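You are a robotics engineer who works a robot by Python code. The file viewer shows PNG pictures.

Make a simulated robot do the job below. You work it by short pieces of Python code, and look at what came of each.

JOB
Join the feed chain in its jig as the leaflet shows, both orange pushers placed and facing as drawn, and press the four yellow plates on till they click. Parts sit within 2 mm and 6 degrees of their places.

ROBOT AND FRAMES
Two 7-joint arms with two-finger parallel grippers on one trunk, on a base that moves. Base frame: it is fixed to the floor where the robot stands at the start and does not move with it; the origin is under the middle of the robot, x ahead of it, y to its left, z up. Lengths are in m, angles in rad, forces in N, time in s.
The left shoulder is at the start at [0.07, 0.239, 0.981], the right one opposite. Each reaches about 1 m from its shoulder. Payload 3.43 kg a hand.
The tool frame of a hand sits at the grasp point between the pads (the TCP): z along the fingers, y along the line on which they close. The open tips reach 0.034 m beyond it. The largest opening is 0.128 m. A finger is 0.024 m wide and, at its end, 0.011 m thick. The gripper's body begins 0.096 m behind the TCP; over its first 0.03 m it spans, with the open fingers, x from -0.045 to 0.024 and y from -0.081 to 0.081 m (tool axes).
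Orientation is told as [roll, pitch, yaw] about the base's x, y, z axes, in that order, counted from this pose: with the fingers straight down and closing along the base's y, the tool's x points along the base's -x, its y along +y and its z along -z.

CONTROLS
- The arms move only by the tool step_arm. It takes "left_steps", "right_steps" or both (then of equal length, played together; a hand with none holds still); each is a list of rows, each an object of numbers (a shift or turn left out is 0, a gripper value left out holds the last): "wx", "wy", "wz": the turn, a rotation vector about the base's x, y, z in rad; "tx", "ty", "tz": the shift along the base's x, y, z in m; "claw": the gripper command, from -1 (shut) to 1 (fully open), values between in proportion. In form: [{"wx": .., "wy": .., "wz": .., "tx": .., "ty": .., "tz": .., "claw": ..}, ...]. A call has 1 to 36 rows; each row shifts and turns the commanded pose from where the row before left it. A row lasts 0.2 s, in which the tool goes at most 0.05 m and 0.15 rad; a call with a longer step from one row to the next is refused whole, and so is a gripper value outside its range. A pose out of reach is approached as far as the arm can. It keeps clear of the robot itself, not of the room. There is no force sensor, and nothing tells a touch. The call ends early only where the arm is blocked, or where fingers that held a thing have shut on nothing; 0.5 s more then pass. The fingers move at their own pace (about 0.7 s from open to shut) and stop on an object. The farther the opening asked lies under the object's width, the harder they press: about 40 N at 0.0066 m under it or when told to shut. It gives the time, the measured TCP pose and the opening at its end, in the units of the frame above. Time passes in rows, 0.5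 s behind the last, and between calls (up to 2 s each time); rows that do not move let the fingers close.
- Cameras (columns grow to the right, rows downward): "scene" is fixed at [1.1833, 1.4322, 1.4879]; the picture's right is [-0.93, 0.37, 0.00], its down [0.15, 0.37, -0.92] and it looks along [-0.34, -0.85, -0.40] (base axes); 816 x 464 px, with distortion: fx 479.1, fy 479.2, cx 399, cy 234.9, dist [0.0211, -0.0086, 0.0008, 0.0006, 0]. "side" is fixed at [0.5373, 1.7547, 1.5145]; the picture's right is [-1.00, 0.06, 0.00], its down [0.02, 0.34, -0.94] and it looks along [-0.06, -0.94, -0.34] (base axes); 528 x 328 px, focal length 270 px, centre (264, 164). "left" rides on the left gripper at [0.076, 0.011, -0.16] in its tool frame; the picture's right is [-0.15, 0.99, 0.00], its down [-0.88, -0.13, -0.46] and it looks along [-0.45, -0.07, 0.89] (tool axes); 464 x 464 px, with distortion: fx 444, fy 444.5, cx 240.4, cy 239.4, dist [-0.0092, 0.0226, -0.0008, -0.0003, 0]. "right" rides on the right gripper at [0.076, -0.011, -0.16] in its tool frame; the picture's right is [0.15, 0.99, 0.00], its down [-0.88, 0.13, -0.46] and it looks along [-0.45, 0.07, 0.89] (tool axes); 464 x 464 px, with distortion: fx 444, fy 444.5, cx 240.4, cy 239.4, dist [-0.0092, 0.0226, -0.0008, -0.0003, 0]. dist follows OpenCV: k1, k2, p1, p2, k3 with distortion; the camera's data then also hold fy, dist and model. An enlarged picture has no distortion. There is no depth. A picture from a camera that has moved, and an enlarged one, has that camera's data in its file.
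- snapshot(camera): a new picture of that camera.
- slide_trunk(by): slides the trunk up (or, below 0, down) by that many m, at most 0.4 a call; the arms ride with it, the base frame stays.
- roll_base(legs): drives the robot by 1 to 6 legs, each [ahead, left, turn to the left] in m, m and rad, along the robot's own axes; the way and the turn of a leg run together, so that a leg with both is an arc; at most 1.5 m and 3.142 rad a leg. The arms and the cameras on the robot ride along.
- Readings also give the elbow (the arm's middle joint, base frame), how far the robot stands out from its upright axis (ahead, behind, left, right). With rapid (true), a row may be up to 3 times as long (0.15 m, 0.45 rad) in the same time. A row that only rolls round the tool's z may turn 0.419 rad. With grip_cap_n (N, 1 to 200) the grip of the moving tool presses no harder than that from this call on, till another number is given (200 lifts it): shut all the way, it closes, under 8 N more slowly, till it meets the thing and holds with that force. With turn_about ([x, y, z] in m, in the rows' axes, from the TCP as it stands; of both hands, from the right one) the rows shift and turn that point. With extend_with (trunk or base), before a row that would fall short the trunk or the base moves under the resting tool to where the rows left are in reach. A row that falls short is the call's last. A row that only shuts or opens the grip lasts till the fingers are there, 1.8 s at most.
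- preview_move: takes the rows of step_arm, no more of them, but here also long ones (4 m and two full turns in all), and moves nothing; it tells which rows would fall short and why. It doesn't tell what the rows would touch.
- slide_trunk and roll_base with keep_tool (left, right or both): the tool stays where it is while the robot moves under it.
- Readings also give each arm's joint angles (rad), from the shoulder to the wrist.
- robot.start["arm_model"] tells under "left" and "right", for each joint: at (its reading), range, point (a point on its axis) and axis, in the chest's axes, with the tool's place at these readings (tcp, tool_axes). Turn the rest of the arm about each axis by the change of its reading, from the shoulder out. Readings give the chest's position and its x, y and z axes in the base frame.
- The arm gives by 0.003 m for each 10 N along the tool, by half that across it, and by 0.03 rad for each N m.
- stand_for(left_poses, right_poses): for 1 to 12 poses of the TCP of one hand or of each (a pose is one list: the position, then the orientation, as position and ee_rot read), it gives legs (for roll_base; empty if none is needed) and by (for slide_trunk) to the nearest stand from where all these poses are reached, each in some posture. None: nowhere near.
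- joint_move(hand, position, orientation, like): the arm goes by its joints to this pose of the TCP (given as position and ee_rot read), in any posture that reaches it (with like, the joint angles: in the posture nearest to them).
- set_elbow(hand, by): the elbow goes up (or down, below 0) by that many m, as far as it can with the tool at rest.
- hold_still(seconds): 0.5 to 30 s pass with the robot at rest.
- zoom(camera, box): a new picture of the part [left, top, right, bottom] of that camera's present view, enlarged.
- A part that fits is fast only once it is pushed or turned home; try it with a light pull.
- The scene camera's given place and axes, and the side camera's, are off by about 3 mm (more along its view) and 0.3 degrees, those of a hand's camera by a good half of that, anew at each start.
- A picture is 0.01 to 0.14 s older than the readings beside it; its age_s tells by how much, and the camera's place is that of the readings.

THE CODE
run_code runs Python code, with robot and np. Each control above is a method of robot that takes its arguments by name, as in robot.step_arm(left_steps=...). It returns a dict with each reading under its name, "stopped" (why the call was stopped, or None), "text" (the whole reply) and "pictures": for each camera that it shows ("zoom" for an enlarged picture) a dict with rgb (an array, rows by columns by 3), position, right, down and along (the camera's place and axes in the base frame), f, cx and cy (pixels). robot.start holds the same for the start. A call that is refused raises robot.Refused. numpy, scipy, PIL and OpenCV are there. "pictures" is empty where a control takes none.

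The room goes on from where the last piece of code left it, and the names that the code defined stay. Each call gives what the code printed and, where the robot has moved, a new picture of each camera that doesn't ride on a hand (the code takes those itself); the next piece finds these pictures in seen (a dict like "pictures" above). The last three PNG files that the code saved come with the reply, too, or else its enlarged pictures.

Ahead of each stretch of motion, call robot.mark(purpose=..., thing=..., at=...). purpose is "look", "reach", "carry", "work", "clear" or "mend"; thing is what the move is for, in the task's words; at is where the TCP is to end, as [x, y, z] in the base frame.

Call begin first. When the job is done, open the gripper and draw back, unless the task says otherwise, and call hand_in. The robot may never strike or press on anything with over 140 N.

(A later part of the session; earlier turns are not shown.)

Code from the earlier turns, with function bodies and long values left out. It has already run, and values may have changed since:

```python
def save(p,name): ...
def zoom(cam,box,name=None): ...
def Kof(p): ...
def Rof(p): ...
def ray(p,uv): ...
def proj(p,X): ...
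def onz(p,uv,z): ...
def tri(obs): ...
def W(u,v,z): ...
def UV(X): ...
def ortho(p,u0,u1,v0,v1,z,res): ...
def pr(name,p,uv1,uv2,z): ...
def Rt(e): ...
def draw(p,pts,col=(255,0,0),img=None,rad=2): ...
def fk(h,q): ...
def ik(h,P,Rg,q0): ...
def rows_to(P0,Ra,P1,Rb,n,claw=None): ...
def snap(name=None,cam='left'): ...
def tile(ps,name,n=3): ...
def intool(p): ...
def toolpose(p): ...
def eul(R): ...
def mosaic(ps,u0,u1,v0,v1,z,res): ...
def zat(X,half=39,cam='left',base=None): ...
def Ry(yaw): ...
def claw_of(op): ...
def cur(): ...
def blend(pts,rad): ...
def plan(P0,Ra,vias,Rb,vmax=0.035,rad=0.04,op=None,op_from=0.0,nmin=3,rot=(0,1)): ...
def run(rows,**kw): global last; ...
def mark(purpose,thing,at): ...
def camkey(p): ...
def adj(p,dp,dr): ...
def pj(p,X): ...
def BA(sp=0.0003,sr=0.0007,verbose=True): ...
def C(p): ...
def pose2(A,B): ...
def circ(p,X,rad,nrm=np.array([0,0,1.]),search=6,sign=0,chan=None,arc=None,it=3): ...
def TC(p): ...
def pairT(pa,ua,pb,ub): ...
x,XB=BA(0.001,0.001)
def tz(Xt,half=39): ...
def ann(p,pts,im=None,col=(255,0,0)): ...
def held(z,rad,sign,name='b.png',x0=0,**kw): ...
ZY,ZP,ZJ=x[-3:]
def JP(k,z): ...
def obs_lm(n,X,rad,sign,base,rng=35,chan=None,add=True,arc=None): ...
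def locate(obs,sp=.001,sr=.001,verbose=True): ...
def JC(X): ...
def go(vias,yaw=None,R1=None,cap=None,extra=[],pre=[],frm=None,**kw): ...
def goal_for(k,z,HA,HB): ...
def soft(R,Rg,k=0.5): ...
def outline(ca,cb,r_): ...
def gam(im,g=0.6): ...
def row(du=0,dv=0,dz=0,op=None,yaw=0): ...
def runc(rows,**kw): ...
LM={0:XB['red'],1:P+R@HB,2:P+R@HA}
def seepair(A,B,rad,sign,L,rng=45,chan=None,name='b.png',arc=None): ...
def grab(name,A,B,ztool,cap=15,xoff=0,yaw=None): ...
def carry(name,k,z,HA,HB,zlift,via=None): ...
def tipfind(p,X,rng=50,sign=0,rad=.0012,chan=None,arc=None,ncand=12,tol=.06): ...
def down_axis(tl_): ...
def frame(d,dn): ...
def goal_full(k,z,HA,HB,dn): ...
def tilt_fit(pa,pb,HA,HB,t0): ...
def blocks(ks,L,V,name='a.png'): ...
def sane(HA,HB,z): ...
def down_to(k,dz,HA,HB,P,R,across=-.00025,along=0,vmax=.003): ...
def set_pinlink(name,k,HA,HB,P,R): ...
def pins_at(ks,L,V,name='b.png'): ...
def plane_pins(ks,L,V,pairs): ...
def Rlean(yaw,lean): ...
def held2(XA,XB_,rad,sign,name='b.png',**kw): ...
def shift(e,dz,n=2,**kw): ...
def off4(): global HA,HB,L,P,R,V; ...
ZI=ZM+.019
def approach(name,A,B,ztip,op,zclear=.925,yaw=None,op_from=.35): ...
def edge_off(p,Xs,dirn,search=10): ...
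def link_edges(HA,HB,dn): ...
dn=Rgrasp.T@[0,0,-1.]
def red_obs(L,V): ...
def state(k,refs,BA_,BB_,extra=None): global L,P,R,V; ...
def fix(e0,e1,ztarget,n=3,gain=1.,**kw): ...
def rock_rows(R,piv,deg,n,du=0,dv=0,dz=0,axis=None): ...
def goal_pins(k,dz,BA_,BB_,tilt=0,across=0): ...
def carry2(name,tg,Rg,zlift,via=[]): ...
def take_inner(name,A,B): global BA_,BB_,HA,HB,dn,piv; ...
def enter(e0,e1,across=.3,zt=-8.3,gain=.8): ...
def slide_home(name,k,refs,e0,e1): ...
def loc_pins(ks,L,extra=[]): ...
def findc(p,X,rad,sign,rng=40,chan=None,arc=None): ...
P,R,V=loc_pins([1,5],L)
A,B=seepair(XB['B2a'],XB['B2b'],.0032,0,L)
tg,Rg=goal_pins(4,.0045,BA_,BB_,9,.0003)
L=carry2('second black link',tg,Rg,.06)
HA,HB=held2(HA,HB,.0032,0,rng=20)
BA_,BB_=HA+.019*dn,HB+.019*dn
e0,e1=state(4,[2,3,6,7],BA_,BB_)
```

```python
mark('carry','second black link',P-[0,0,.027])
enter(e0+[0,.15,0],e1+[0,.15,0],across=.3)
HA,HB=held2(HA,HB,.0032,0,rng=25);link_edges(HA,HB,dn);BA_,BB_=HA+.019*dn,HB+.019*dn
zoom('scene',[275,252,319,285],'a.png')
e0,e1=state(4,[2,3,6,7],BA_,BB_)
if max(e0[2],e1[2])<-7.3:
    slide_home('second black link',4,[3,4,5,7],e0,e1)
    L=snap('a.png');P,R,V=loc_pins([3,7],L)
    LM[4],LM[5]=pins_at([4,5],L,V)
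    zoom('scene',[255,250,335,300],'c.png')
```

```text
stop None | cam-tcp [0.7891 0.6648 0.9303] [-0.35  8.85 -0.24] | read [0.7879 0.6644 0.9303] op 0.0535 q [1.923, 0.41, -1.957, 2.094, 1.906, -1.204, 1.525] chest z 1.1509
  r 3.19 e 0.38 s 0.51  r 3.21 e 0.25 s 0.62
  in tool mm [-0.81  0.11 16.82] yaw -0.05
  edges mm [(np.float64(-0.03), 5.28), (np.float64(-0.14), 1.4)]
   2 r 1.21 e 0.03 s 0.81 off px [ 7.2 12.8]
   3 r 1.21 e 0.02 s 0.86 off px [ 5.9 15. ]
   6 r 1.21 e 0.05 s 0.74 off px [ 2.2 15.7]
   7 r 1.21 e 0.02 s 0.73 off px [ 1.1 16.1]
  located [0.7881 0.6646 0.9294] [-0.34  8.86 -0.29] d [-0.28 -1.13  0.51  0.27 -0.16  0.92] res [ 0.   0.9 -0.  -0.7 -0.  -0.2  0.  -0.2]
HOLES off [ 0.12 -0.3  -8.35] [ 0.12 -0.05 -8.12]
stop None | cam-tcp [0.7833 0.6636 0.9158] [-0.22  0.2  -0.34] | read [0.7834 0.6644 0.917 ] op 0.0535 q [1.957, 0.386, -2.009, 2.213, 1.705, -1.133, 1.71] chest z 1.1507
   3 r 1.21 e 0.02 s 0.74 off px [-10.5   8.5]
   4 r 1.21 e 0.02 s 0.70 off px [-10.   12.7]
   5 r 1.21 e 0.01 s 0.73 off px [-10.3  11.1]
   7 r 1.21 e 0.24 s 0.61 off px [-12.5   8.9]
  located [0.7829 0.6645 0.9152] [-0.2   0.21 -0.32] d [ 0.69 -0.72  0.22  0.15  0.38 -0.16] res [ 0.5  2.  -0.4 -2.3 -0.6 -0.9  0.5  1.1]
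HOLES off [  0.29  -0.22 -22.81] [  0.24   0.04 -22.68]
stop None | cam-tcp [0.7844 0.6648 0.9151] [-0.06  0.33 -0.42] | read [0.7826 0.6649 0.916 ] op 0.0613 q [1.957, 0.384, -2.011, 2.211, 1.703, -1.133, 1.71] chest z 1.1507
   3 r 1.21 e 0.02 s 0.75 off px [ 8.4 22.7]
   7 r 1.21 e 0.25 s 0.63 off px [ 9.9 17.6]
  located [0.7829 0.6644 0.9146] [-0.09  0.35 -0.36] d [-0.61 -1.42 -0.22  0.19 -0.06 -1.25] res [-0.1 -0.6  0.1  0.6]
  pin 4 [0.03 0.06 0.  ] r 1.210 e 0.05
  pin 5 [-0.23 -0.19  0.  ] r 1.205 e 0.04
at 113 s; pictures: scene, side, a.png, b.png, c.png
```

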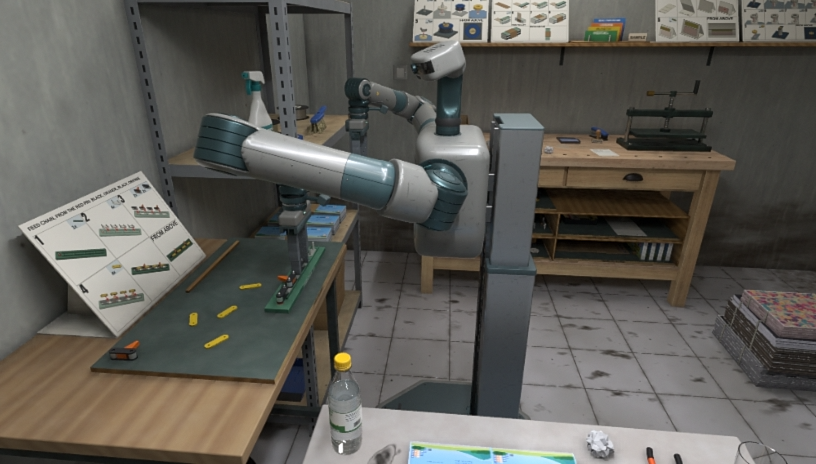

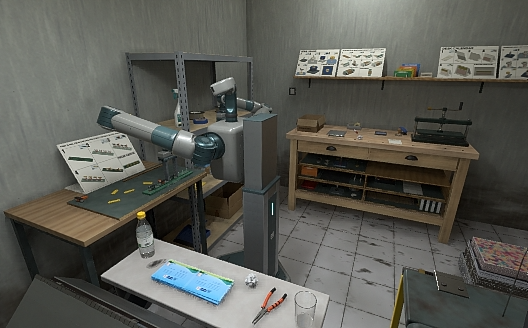

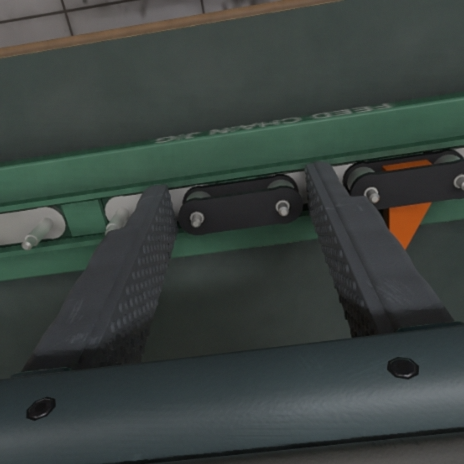

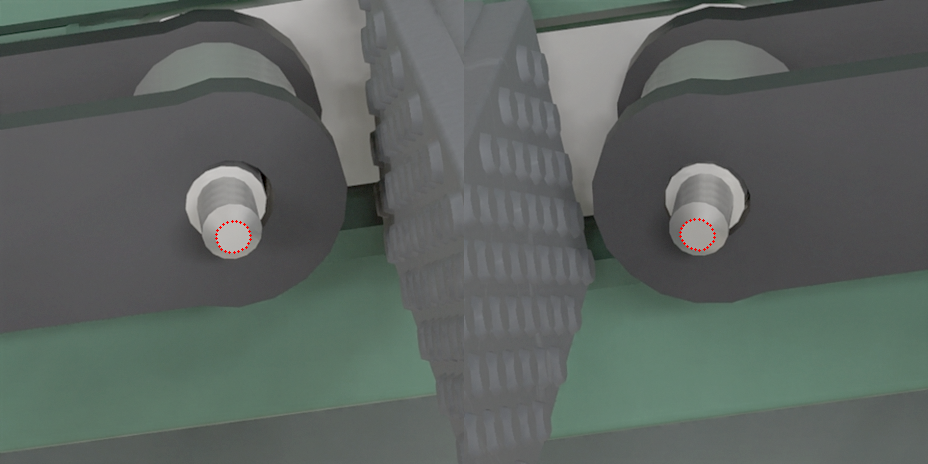

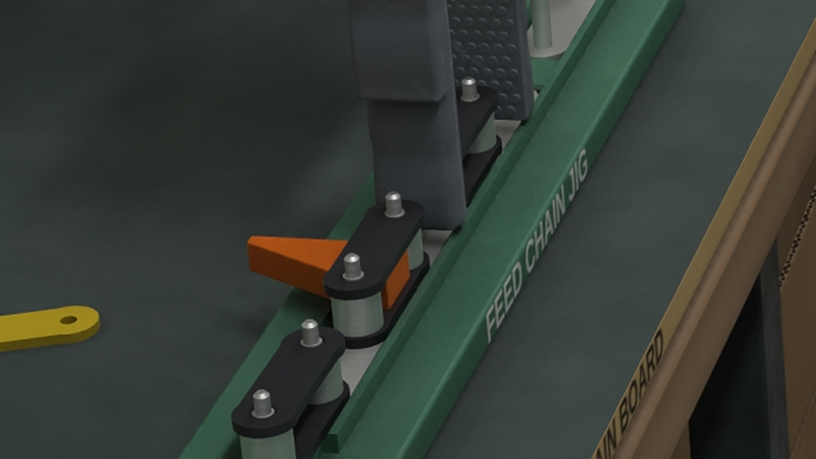

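```python
L=approach('second orange pusher',XB['O2a'],XB['O2b'],ZI+.008,.074,zclear=.932,op_from=.3)
A,B=seepair(XB['O2a'],XB['O2b'],.0032,0,L)
```

```text
stop None | cam-tcp [1.0394 1.0589 0.9235] [ -0.37  -0.42 -86.54] | read [1.0377 1.0582 0.9244] op 0.0743 q [1.787, 0.848, -1.943, 1.234, 1.785, -1.424, -1.168] chest z 1.151
  rows 23 err mm [-1.    0.61  0.59] deg [-0.44  0.34  0.19] act-cmd [0.8283 0.9098 0.942 ]
   a r 3.21 e 0.21 s 0.84 off px [15.5 -4.7]
   b r 3.21 e 0.23 s 0.82 off px [19.4  4.7]
  pose (array([1.0418, 1.0582, 0.8811]), np.float64(-88.00233603909237), np.float64(0.03800000000000011)) expected z 0.8809
at 119 s; pictures: scene, side, a.png, b.png
```

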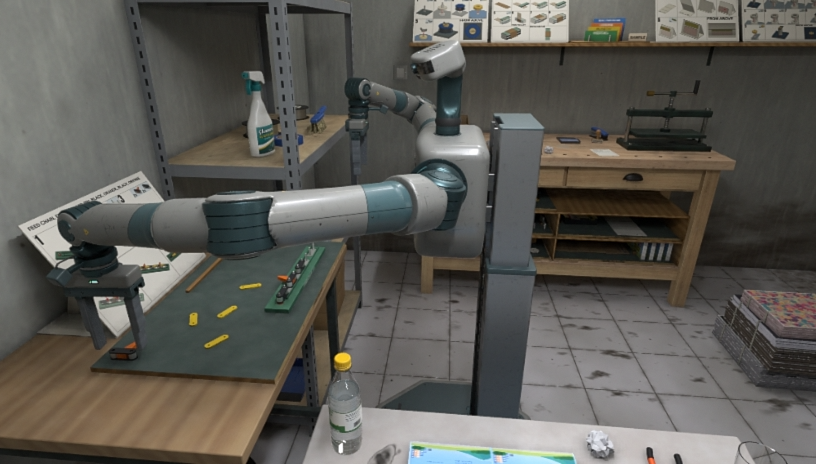

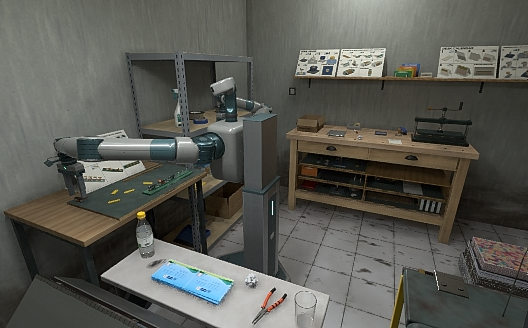

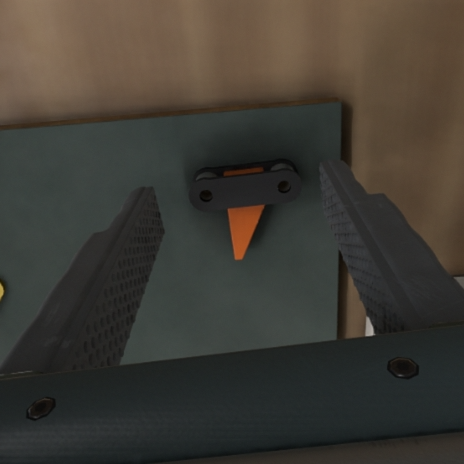

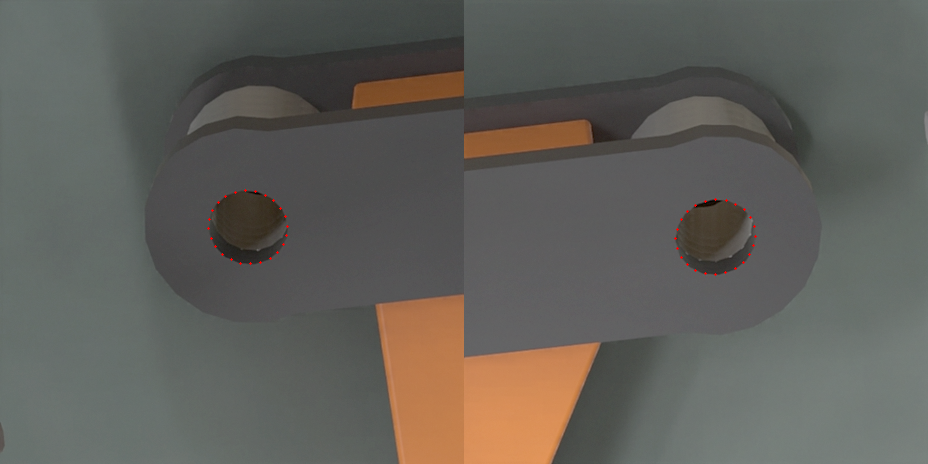

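```python
take_inner('second orange pusher',A,B)
tg,Rg=goal_pins(6,.0045,BA_,BB_,9,.0003)
L=carry2('second orange pusher',tg,Rg,.062)
HA,HB=held2(HA,HB,.0032,0,rng=20);link_edges(HA,HB,dn);BA_,BB_=HA+.019*dn,HB+.019*dn
e0,e1=state(6,[4,5,8],BA_,BB_)
```

```text
stop None | cam-tcp [1.0424 1.0564 0.8984] [ -0.13  -0.05 -87.94] | read [1.0404 1.0575 0.8981] op 0.0534 q [1.74, 0.841, -1.934, 1.227, 1.761, -1.388, -1.19] chest z 1.151
  rows 5 err mm [ 0.57 -1.81  0.98] deg [ 0.16 -0.05  0.06] act-cmd [0.8289 0.9079 0.943 ]
  r 3.21 e 0.26 s 0.71  r 3.20 e 0.24 s 0.76
  in tool mm [ 0.83  0.07 16.58] yaw -0.04
  edges mm [(np.float64(0.04), 1.17), (np.float64(-0.13), 5.8)]
stop None | cam-tcp [0.7873 0.5904 0.9402] [ 0.22  9.3  -0.14] | read [0.7882 0.5886 0.9417] op 0.0535 q [1.977, 0.209, -1.976, 1.974, 2.014, -1.143, 1.546] chest z 1.1516
  rows 25 err mm [-2.3   1.93 -1.49] deg [ 0.24  0.3  -0.05] act-cmd [0.8266 0.9099 0.9415]
  r 3.21 e 0.28 s 0.66  r 3.22 e 0.24 s 0.75
  in tool mm [ 0.72  0.08 16.53] yaw -0.05
  edges mm [(np.float64(0.03), 4.86), (np.float64(-0.14), 1.83)]
   4 r 1.21 e 0.01 s 0.84 off px [22.8 -8.7]
   5 r 1.21 e 0.02 s 0.88 off px [21. -8.]
   8 r 1.21 e 0.02 s 0.76 off px [17.2 -7. ]
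  located [0.7878 0.5888 0.9399] [ 0.2   9.29 -0.16] d [-1.45  0.53  0.51 -0.12 -0.39  0.18] res [-0.1  0.2  0.  -0.1 -0.1 -0.1]
HOLES off [-1.59 -0.56  2.85] [-1.64 -0.37  2.72]
at 128 s; pictures: scene, side, a.png, b.png
```

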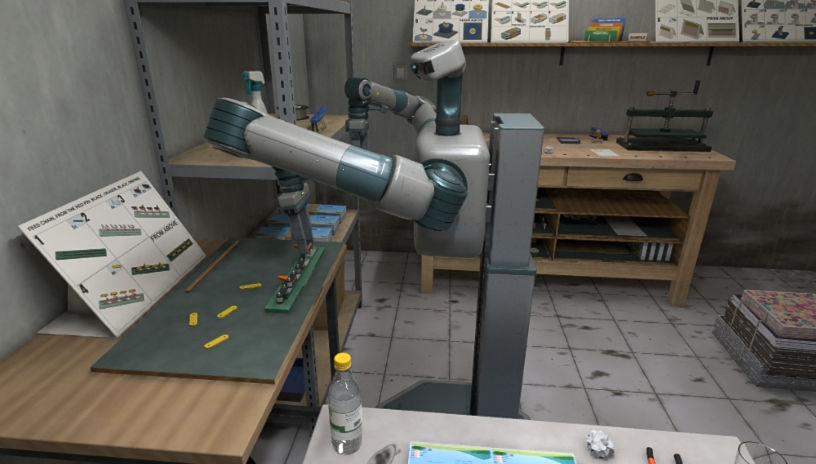

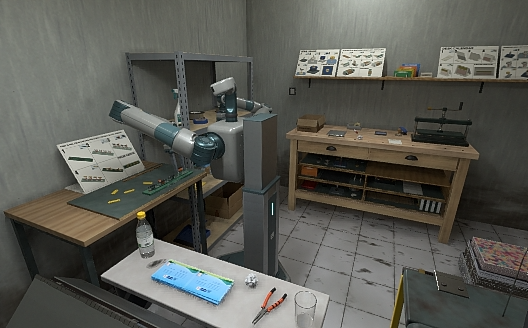

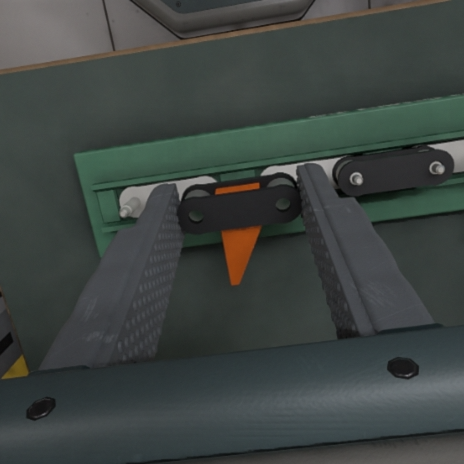

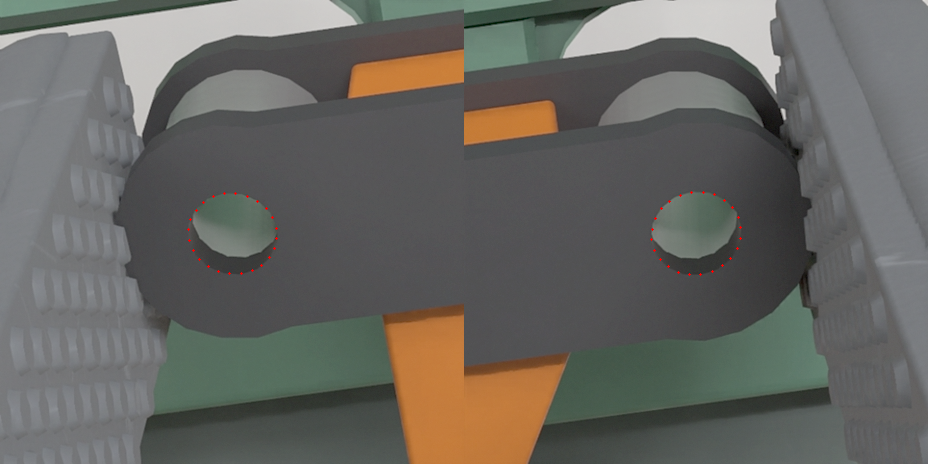

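```python
mark('carry','second orange pusher',P-[0,0,.026])
enter(e0+[0,.2,0],e1+[0,.2,0],across=.35,gain=.85)
HA,HB=held2(HA,HB,.0032,0,rng=25);link_edges(HA,HB,dn);BA_,BB_=HA+.019*dn,HB+.019*dn
zoom('scene',[282,238,326,271],'a.png')
e0,e1=state(6,[4,5,8],BA_,BB_)
if max(e0[2],e1[2])<-7.3:
    slide_home('second orange pusher',6,[5,6,7],e0,e1)
    L=snap('a.png');P,R,V=loc_pins([5,6],L)
    LM[6],LM[7]=pins_at([6,7],L,V)
    zoom('scene',[255,235,345,300],'c.png')
```

```text
stop None | cam-tcp [0.7896 0.5894 0.9319] [ 0.27  9.26 -0.17] | read [0.7896 0.5886 0.9316] op 0.0535 q [1.96, 0.206, -1.986, 1.965, 1.997, -1.134, 1.545] chest z 1.1517
  r 3.21 e 0.26 s 0.58  r 3.22 e 0.26 s 0.65
  in tool mm [ 0.68  0.08 16.63] yaw -0.04
  edges mm [(np.float64(0.04), 4.41), (np.float64(-0.15), 1.71)]
   4 r 1.22 e 0.02 s 0.83 off px [17.  -1.7]
   5 r 1.22 e 0.00 s 0.86 off px [11.5  1.1]
   8 r 1.21 e 0.02 s 0.74 off px [1.8 2.9]
  located [0.7897 0.5888 0.9305] [ 0.26  9.26 -0.21] d [-0.44 -0.25  1.45  0.01 -0.47  0.67] res [-0.7  1.   0.8 -0.9 -0.1 -0.1]
HOLES off [ 0.41 -0.62 -6.68] [ 0.32 -0.42 -6.84]
at 130 s; pictures: scene, side, b.png, a.png
```

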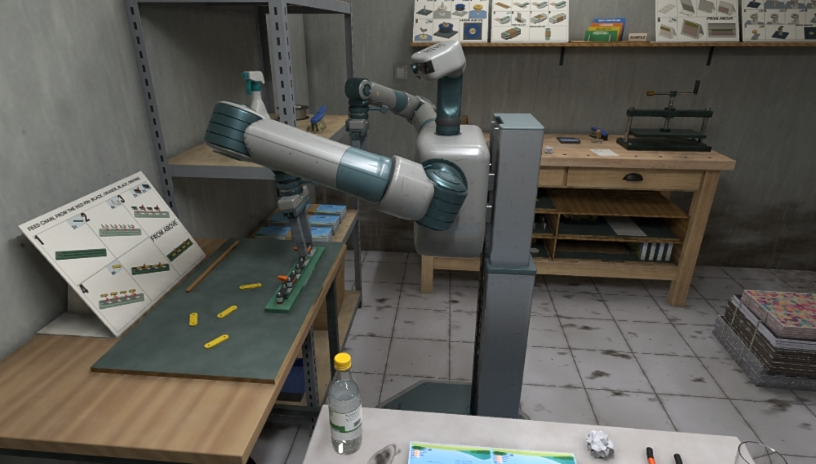

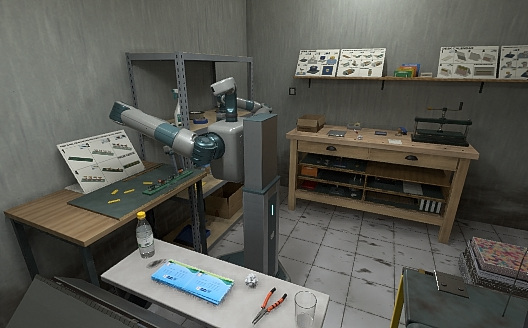

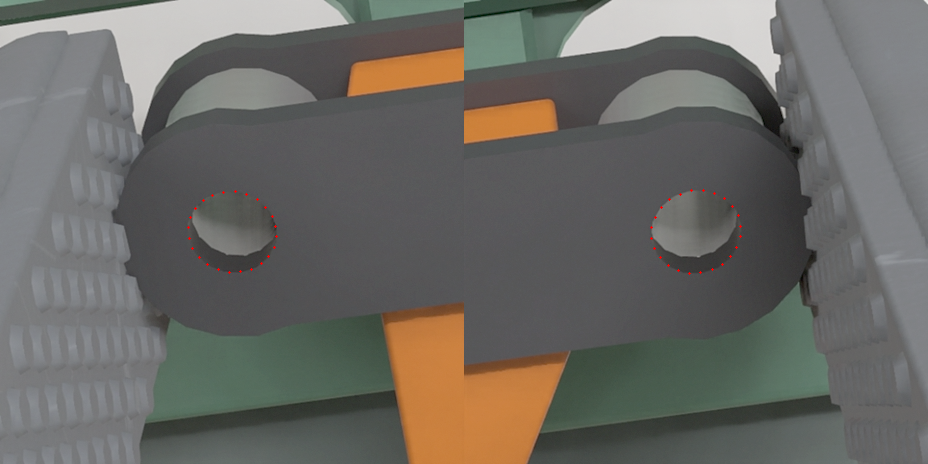

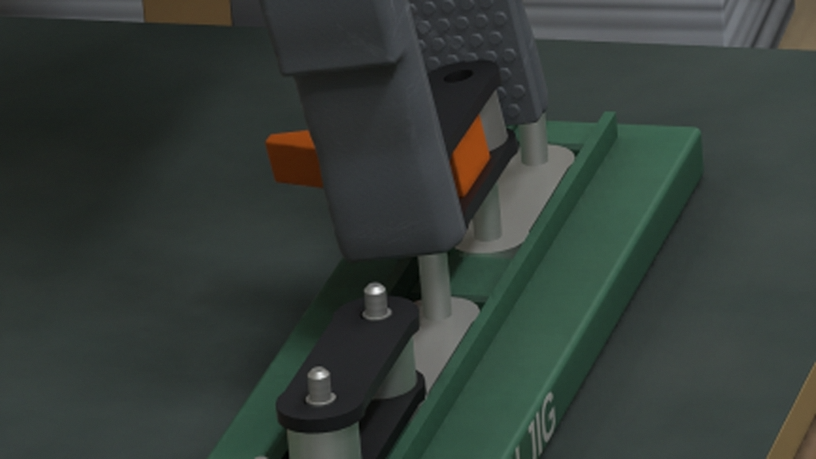

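```python
runc([row(-.0001,-.0004,-.0002),row(-.0001,-.0004,-.0006)])
HA,HB=held2(HA,HB,.0032,0,rng=25);link_edges(HA,HB,dn);BA_,BB_=HA+.019*dn,HB+.019*dn
zoom('scene',[282,238,326,271],'a.png')
e0,e1=state(6,[4,5,8],BA_,BB_)
if max(e0[2],e1[2])<-7.5:
    slide_home('second orange pusher',6,[5,6,7],e0,e1)
    L=snap('a.png');P,R,V=loc_pins([5,6],L)
    LM[6],LM[7]=pins_at([6,7],L,V)
    zoom('scene',[255,235,345,300],'c.png')
```

```text
stop None | cam-tcp [0.7921 0.5896 0.9278] [ 0.28  9.24 -0.13] | read [0.7894 0.5903 0.9285] op 0.0535 q [1.958, 0.204, -1.988, 1.967, 1.991, -1.131, 1.548] chest z 1.1515
  r 3.21 e 0.29 s 0.60  r 3.22 e 0.26 s 0.63
  in tool mm [ 0.71  0.08 16.55] yaw -0.04
  edges mm [(np.float64(0.03), 4.44), (np.float64(-0.14), 1.84)]
   4 r 1.21 e 0.01 s 0.82 off px [14.2 24.6]
   5 r 1.21 e 0.03 s 0.87 off px [17.  26.9]
   8 r 1.20 e 0.04 s 0.70 off px [20.2 40.6]
  located [0.7895 0.5886 0.9275] [ 0.36  9.27 -0.46] d [-1.34 -2.28 -0.37  0.8  -0.61  6.25] res [ 0.9  1.5 -0.7  2.  -0.3 -3.8]
HOLES off [ 0.3  -0.45 -9.57] [ 0.03 -0.26 -9.8 ]
stop None | cam-tcp [0.7854 0.5885 0.916 ] [ 0.2   0.08 -0.14] | read [0.784  0.588  0.9155] op 0.0535 q [2.005, 0.168, -2.039, 2.087, 1.791, -1.042, 1.752] chest z 1.1516
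   5 r 1.22 e 0.02 s 0.70 off px [ 5.8 16.2]
   6 r 1.22 e 0.06 s 0.67 off px [ 4.8 24.2]
   7 r 1.21 e 0.03 s 0.71 off px [ 1.4 24.7]
  located [0.7843 0.5884 0.9144] [ 0.27  0.1  -0.29] d [-0.19 -1.57  0.89  0.43 -0.19  2.83] res [ 0.6  3.8 -0.9 -2.5  0.2 -1.5]
HOLES off [  0.69  -0.19 -23.22] [  0.58   0.   -23.39]
stop None | cam-tcp [0.7837 0.5897 0.9159] [ 0.37 -0.36 -0.19] | read [0.7834 0.588  0.9158] op 0.0614 q [2.009, 0.164, -2.04, 2.093, 1.782, -1.04, 1.765] chest z 1.1516
   5 r 1.22 e 0.03 s 0.71 off px [24.2 -2.6]
   6 r 1.22 e 0.04 s 0.68 off px [22.   4.9]
  located [0.7837 0.5883 0.915 ] [ 0.39 -0.35 -0.29] d [-1.4  -0.2   0.86  0.1  -0.42  1.67] res [ 0.2  3.1 -0.3 -3.2]
  pin 6 [-0.24 -0.18  0.  ] r 1.210 e 0.02
  pin 7 [-0.28 -0.19  0.  ] r 1.203 e 0.03
at 133 s; pictures: scene, side, a.png, b.png, c.png
```

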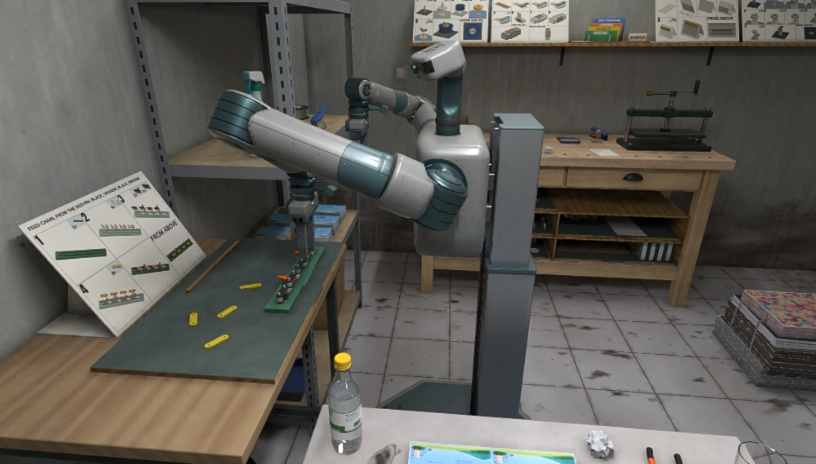

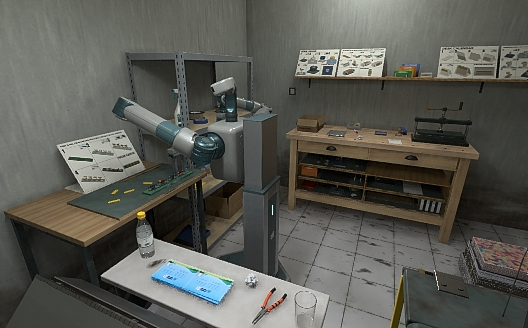

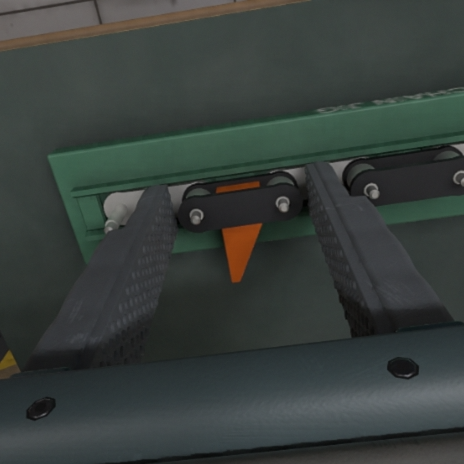

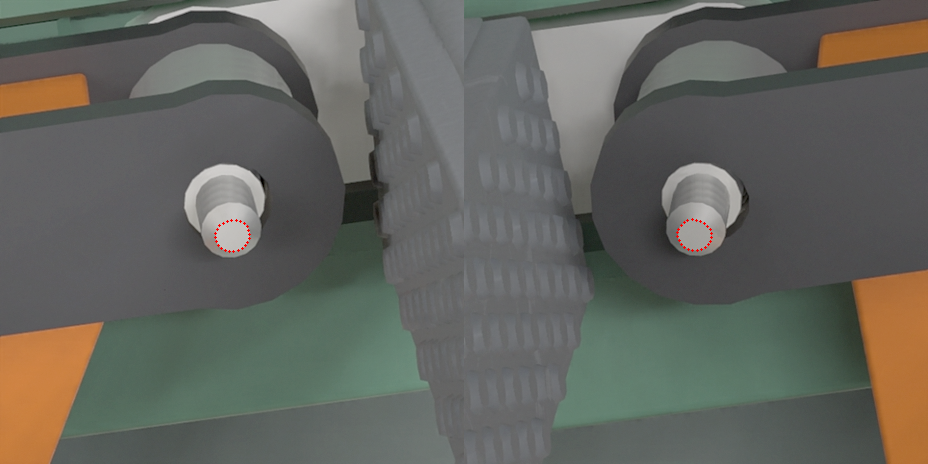

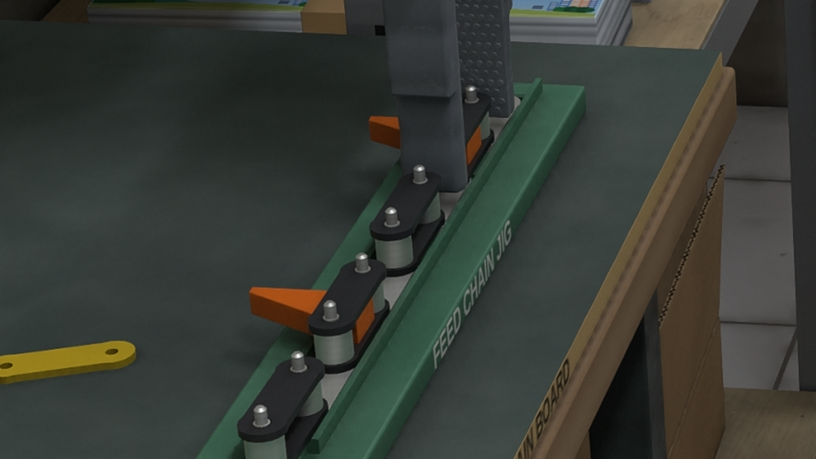

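```python
L=approach('first yellow plate',XB['Y1a'],XB['Y1b'],ZY+.008,.072,zclear=.93,op_from=.4)
A,B=seepair(XB['Y1a'],XB['Y1b'],.0024,1,L)
```

```text
stop None | cam-tcp [0.8948 0.7452 0.9069] [  0.02   0.33 -68.09] | read [0.8956 0.7451 0.9085] op 0.0716 q [1.881, 0.559, -2.009, 1.943, 1.728, -1.232, 0.11] chest z 1.1511
  rows 16 err mm [-0.33 -0.58 -0.08] deg [ 0.31  0.11 -0.15] act-cmd [0.827  0.9098 0.9414]
   a r 2.41 e 0.24 s 0.92 off px [  2.6 -11.3]
   b r 2.41 e 0.23 s 0.92 off px [  2.7 -11.9]
  pose (array([0.8951, 0.7467, 0.8649]), np.float64(-67.88536864311621), np.float64(0.038000000000000034)) expected z 0.8649
at 136 s; pictures: scene, side, a.png, b.png
```

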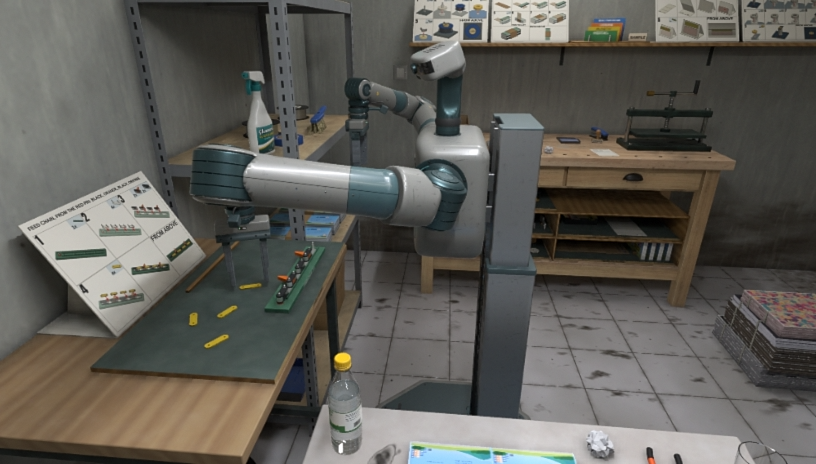

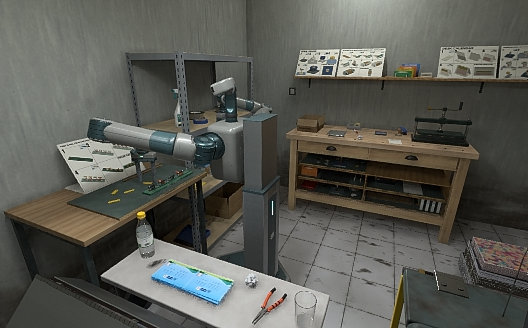

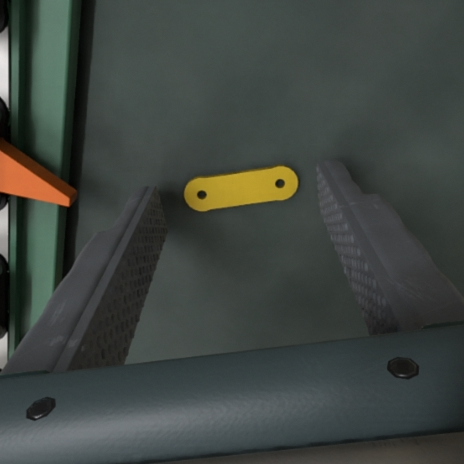

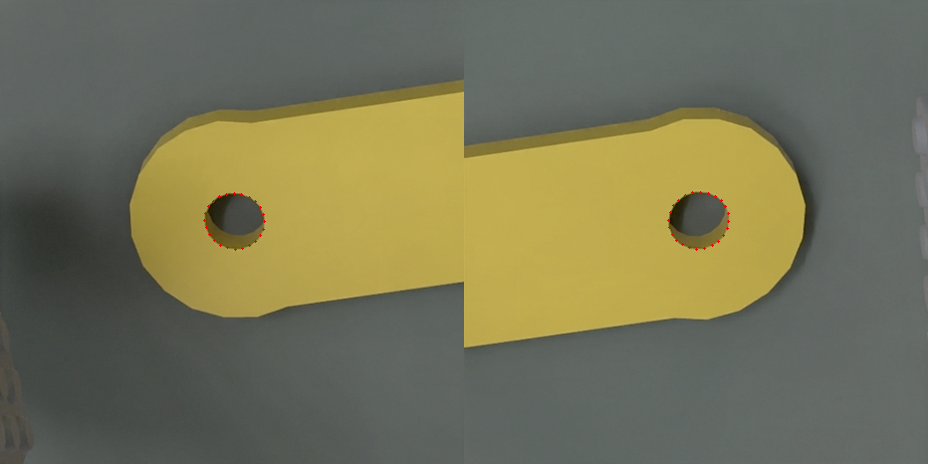

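```python
def lower_on(name,A,B,ztool):
    c,yw,_=pose2(A,B);P,R=cur();Rg=Ry(yw);tg=W(*c)-Rg@np.array([0,0,ztool]);Rs_=soft(R,Rg);tg=W(*c)-Rs_@np.array([0,0,ztool])
    mark('reach',name,tg);return go([tg+[0,0,(P[2]-tg[2])*.55],tg],R1=Rs_,vmax=.006)
lower_on('first yellow plate',A,B,.0309)
HA,HB=held2([0,-.019,.031],[0,.019,.031],.0024,1,rng=40)
zoom('scene',[228,272,276,300],'a.png')
```

```text
stop None | cam-tcp [0.8968 0.7455 0.8951] [  0.01   0.13 -68.03] | read [0.8961 0.7456 0.8954] op 0.0716 q [1.862, 0.559, -2.016, 1.941, 1.705, -1.22, 0.115] chest z 1.1511
  rows 3 err mm [ 1.61 -1.1  -0.65] deg [-0.03 -0.01 -0.14] act-cmd [0.8286 0.9087 0.9408]
  r 2.43 e 0.21 s 0.92  r 2.43 e 0.22 s 0.92
  in tool mm [ 0.37 -0.29 29.86] yaw 0.14
at 137 s; pictures: scene, side, b.png, a.png
```

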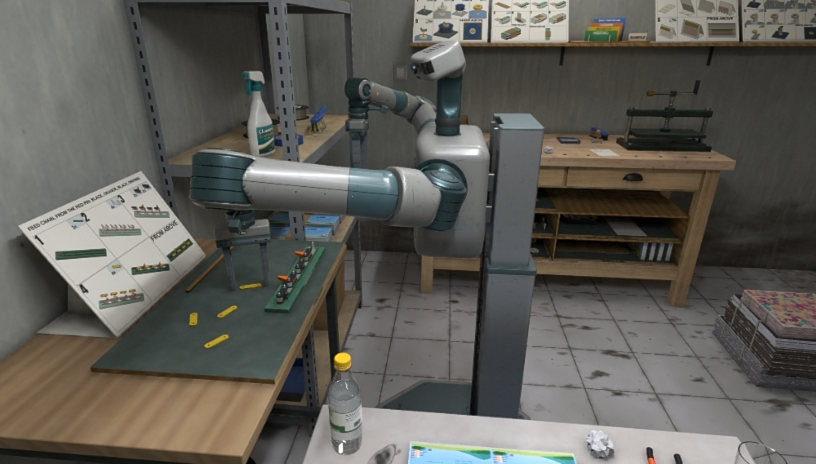

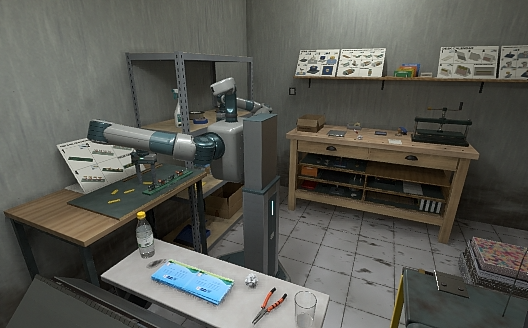

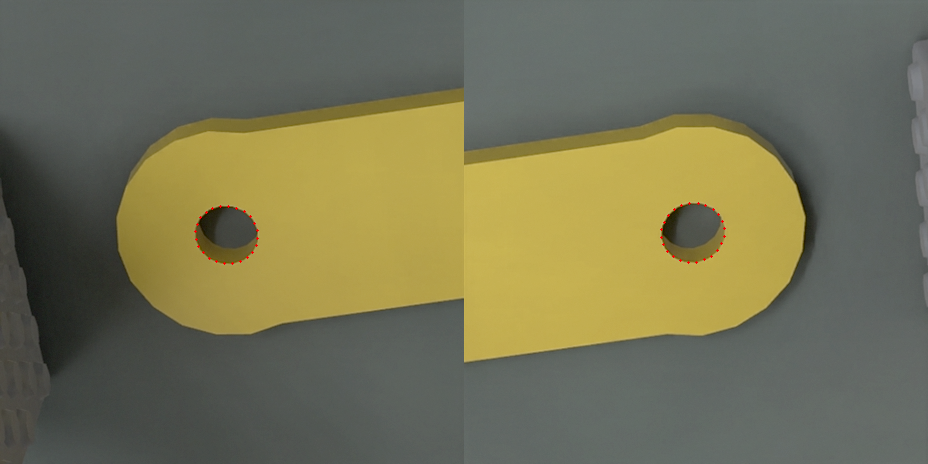

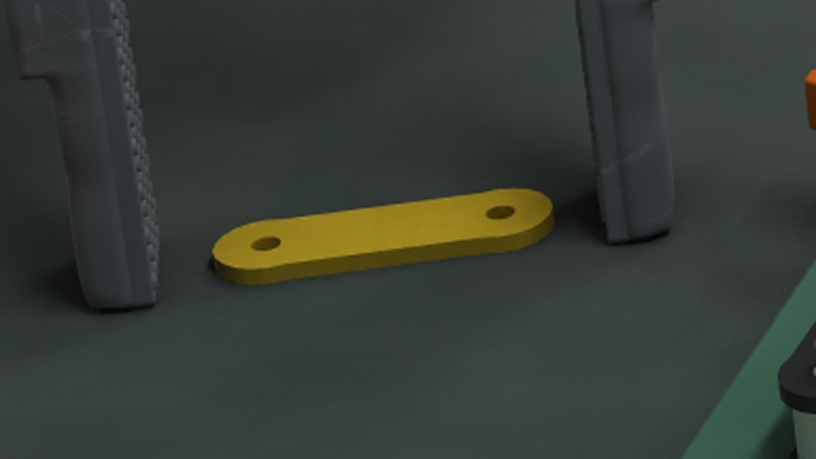

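```python
o=runc([{'claw':-1}],grip_cap_n=20);assert .050<o['left_opening']<.056
HA,HB=held2([0,-.019,.03],[0,.019,.03],.0024,1,rng=40);sane(HA,HB,.030)
dn=np.array([0,0,1.]);BA_,BB_=HA+.003*dn,HB+.003*dn
tg,Rg=goal_pins(1,.004,BA_,BB_)
L=carry2('first yellow plate',tg,Rg,.06)
HA,HB=held2(HA,HB,.0024,0,rng=25,chan=[.5,.5,-1]);BA_,BB_=HA+.003*dn,HB+.003*dn
zoom('scene',[264,268,308,298],'c.png')
e0,e1=state(1,[0,3,4],BA_,BB_)
```

```text
stop None | cam-tcp [0.8954 0.7456 0.8953] [ -0.14   0.17 -67.98] | read [0.8959 0.7457 0.8956] op 0.0539 q [1.861, 0.56, -2.014, 1.941, 1.707, -1.22, 0.112] chest z 1.1511
  r 2.41 e 0.22 s 0.89  r 2.41 e 0.21 s 0.90
  in tool mm [ 0.15  0.2  30.18] yaw 0.08
stop None | cam-tcp [0.7838 0.778  0.9414] [ 0.1  -0.14  0.55] | read [0.7825 0.7781 0.9411] op 0.0539 q [2.075, 0.674, -2.108, 2.314, 1.728, -1.166, 1.511] chest z 1.1512
  rows 15 err mm [0.01 0.15 2.02] deg [ 0.1  -0.14  0.13] act-cmd [0.8272 0.9089 0.943 ]
  r 2.41 e 0.18 s 0.88  r 2.41 e 0.21 s 0.89
  in tool mm [ 0.15  0.19 30.17] yaw 0.05
   0 r 1.21 e 0.02 s 0.77 off px [ 3.1 -3.7]
   3 r 1.21 e 0.02 s 0.71 off px [-5.8 -0.4]
   4 r 1.22 e 0.03 s 0.67 off px [-8.6  0.3]
  located [0.7844 0.7781 0.9402] [ 0.12 -0.14  0.51] d [ 0.1   0.01  1.35  0.01 -0.02  0.86] res [-0.1  0.5  0.  -0.3  0.1 -0.3]
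HOLES off [ 0.71 -0.22  4.89] [ 0.75 -0.25  4.81]
at 142 s; pictures: scene, side, a.png, b.png, c.png
```

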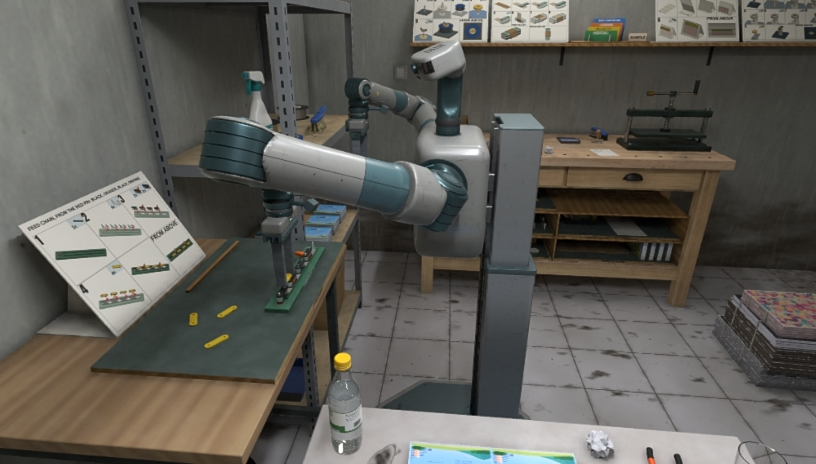

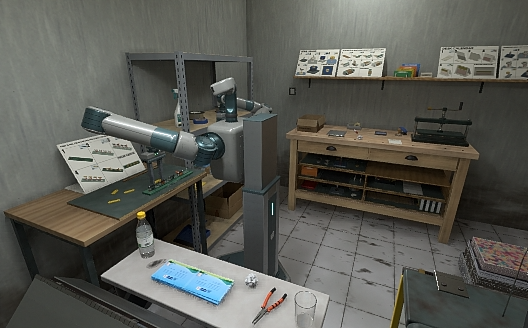

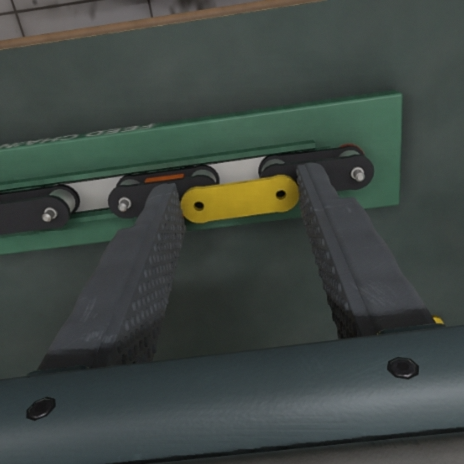

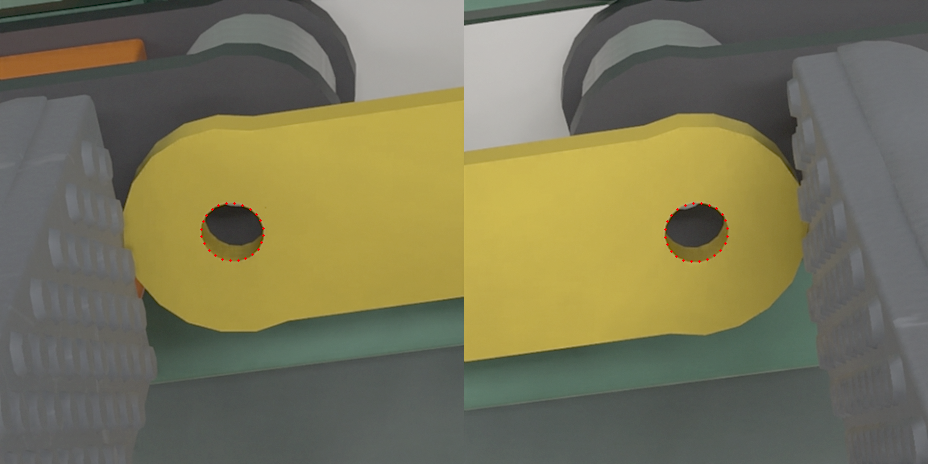

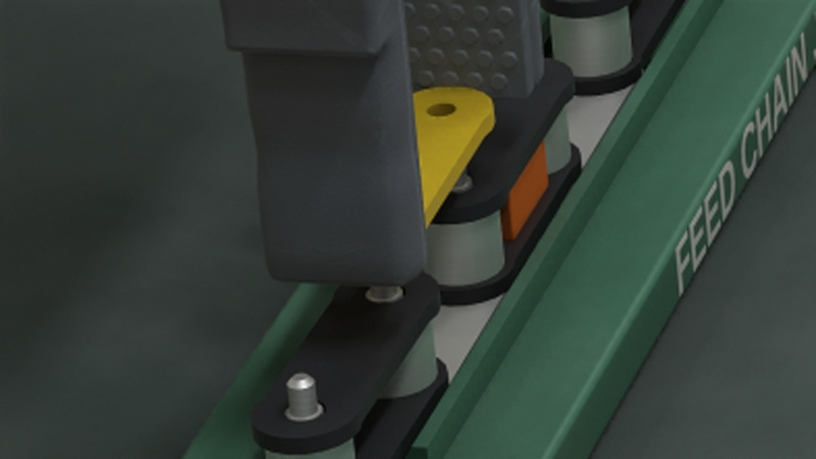

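```python
def start_on(e0,e1,zt=-2.7,gain=1.):
    e=(e0+e1)/2*[gain,gain,1];yaw=-np.degrees((e1[0]-e0[0])/38);dz=(zt-e[2])*1e-3
    return runc([row(-e[0]*1e-3,e[1]*1e-3,dz*.2,yaw=yaw),row(dz=dz*.3),row(dz=dz*.25),row(dz=dz*.25)])
def plate_state(k,refs,box):
    global HA,HB,BA_,BB_
    zoom('scene',box,'c.png')
    try:HA,HB=held2(HA,HB,.0024,0,rng=25,chan=[.5,.5,-1]);BA_,BB_=HA+.003*dn,HB+.003*dn
    except RuntimeError as ex_:print(ex_);tile([gam(tz(H)['rgb']) for H in(HA,HB)],'b.png',2)
    return state(k,refs,BA_,BB_)
mark('carry','first yellow plate',P-[0,0,.008])
start_on(e0,e1)
e0,e1=plate_state(1,[0,3,4],[264,268,308,298])
```

```text
stop None | cam-tcp [0.7833 0.7778 0.9329] [ 0.12 -0.14  0.5 ] | read [0.7827 0.7782 0.9328] op 0.0539 q [2.059, 0.672, -2.115, 2.32, 1.703, -1.159, 1.524] chest z 1.1512
  r 2.43 e 0.02 s 0.88  r 2.42 e 0.20 s 0.89
  in tool mm [ 0.15  0.18 30.16] yaw 0.07
   0 r 1.21 e 0.01 s 0.76 off px [-1.1  4. ]
   3 r 1.21 e 0.01 s 0.68 off px [-5.3  6.2]
   4 r 1.21 e 0.24 s 0.64 off px [-6.9  6.4]
  located [0.7832 0.778  0.9321] [ 0.14 -0.14  0.47] d [ 0.23 -0.43  0.64  0.12  0.05  0.68] res [ 0.   0.4 -0.1 -0.4  0.1 -0.1]
HOLES off [-0.52 -0.18 -3.18] [-0.5  -0.21 -3.27]
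at 143 s; pictures: scene, side, c.png, b.png
```

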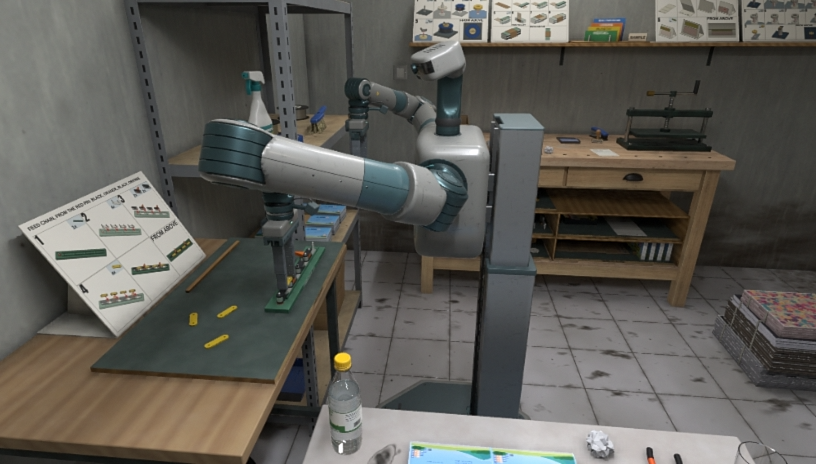

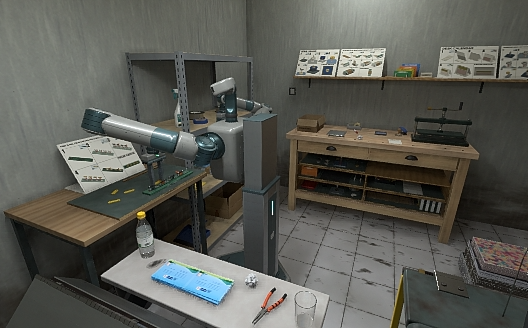

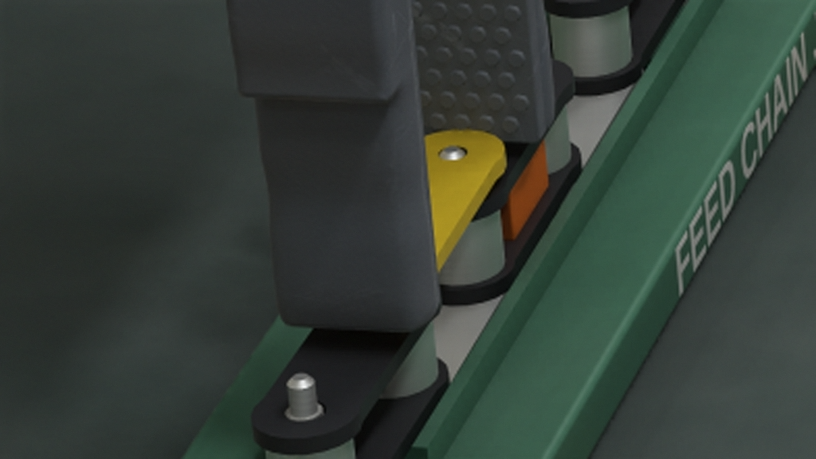

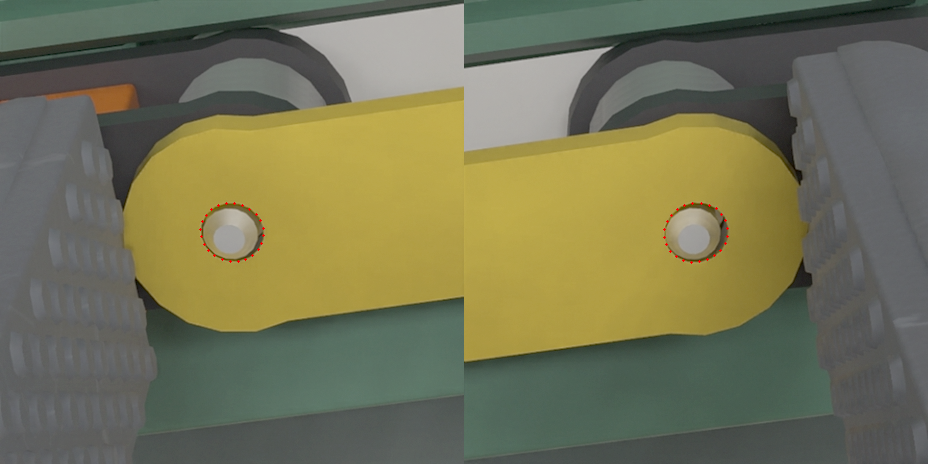

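```python
mark('work','first yellow plate',P-[0,0,.003])
runc([dict(row(.0003,-.0001,-.0015),claw=-1),row(dz=-.0025),row(dz=-.0025),row(dz=-.002)],grip_cap_n=40)
def seat(k,refs,box):
    zoom('scene',box,'c.png')
    try:
        TA,TB=held2(HA-[0,0,.002],HB-[0,0,.002],.0012,0,rng=25)
    except RuntimeError as ex_:print(ex_);tile([gam(tz(H)['rgb']) for H in(HA,HB)],'b.png',2)
    return state(k,refs,BA_,BB_)
e0,e1=seat(1,[0,1,2,3,4],[264,268,308,298])
```

```text
stop None | cam-tcp [0.784  0.7779 0.9302] [-0.18 -0.28  0.41] | read [0.7817 0.7781 0.9301] op 0.054 q [2.051, 0.675, -2.115, 2.32, 1.691, -1.152, 1.524] chest z 1.1497
  r 1.21 e 0.02 s 0.63  r 1.21 e 0.21 s 0.62
  in tool mm [ 0.13  0.18 27.18] yaw -0.11
   0 r 1.21 e 0.03 s 0.75 off px [ 3.3 12. ]
   1 r 1.22 e 0.04 s 0.62 off px [-0.   9.5]
   2 r 1.21 e 0.03 s 0.61 off px [-1.5  8.4]
   3 r 1.21 e 0.02 s 0.69 off px [-0.9 10.4]
   4 r 1.21 e 0.22 s 0.64 off px [-2.   9.5]
  located [0.7835 0.7779 0.9294] [-0.21 -0.27  0.43] d [ 0.07 -0.8   0.47  0.07 -0.37 -0.64] res [-1.2 -1.5  0.9  0.8  1.1  1.5 -0.5 -0.8 -0.4 -0.1]
HOLES off [-0.14  0.09 -5.97] [-0.14  0.07 -5.83]
at 144 s; pictures: scene, side, c.png, b.png
```

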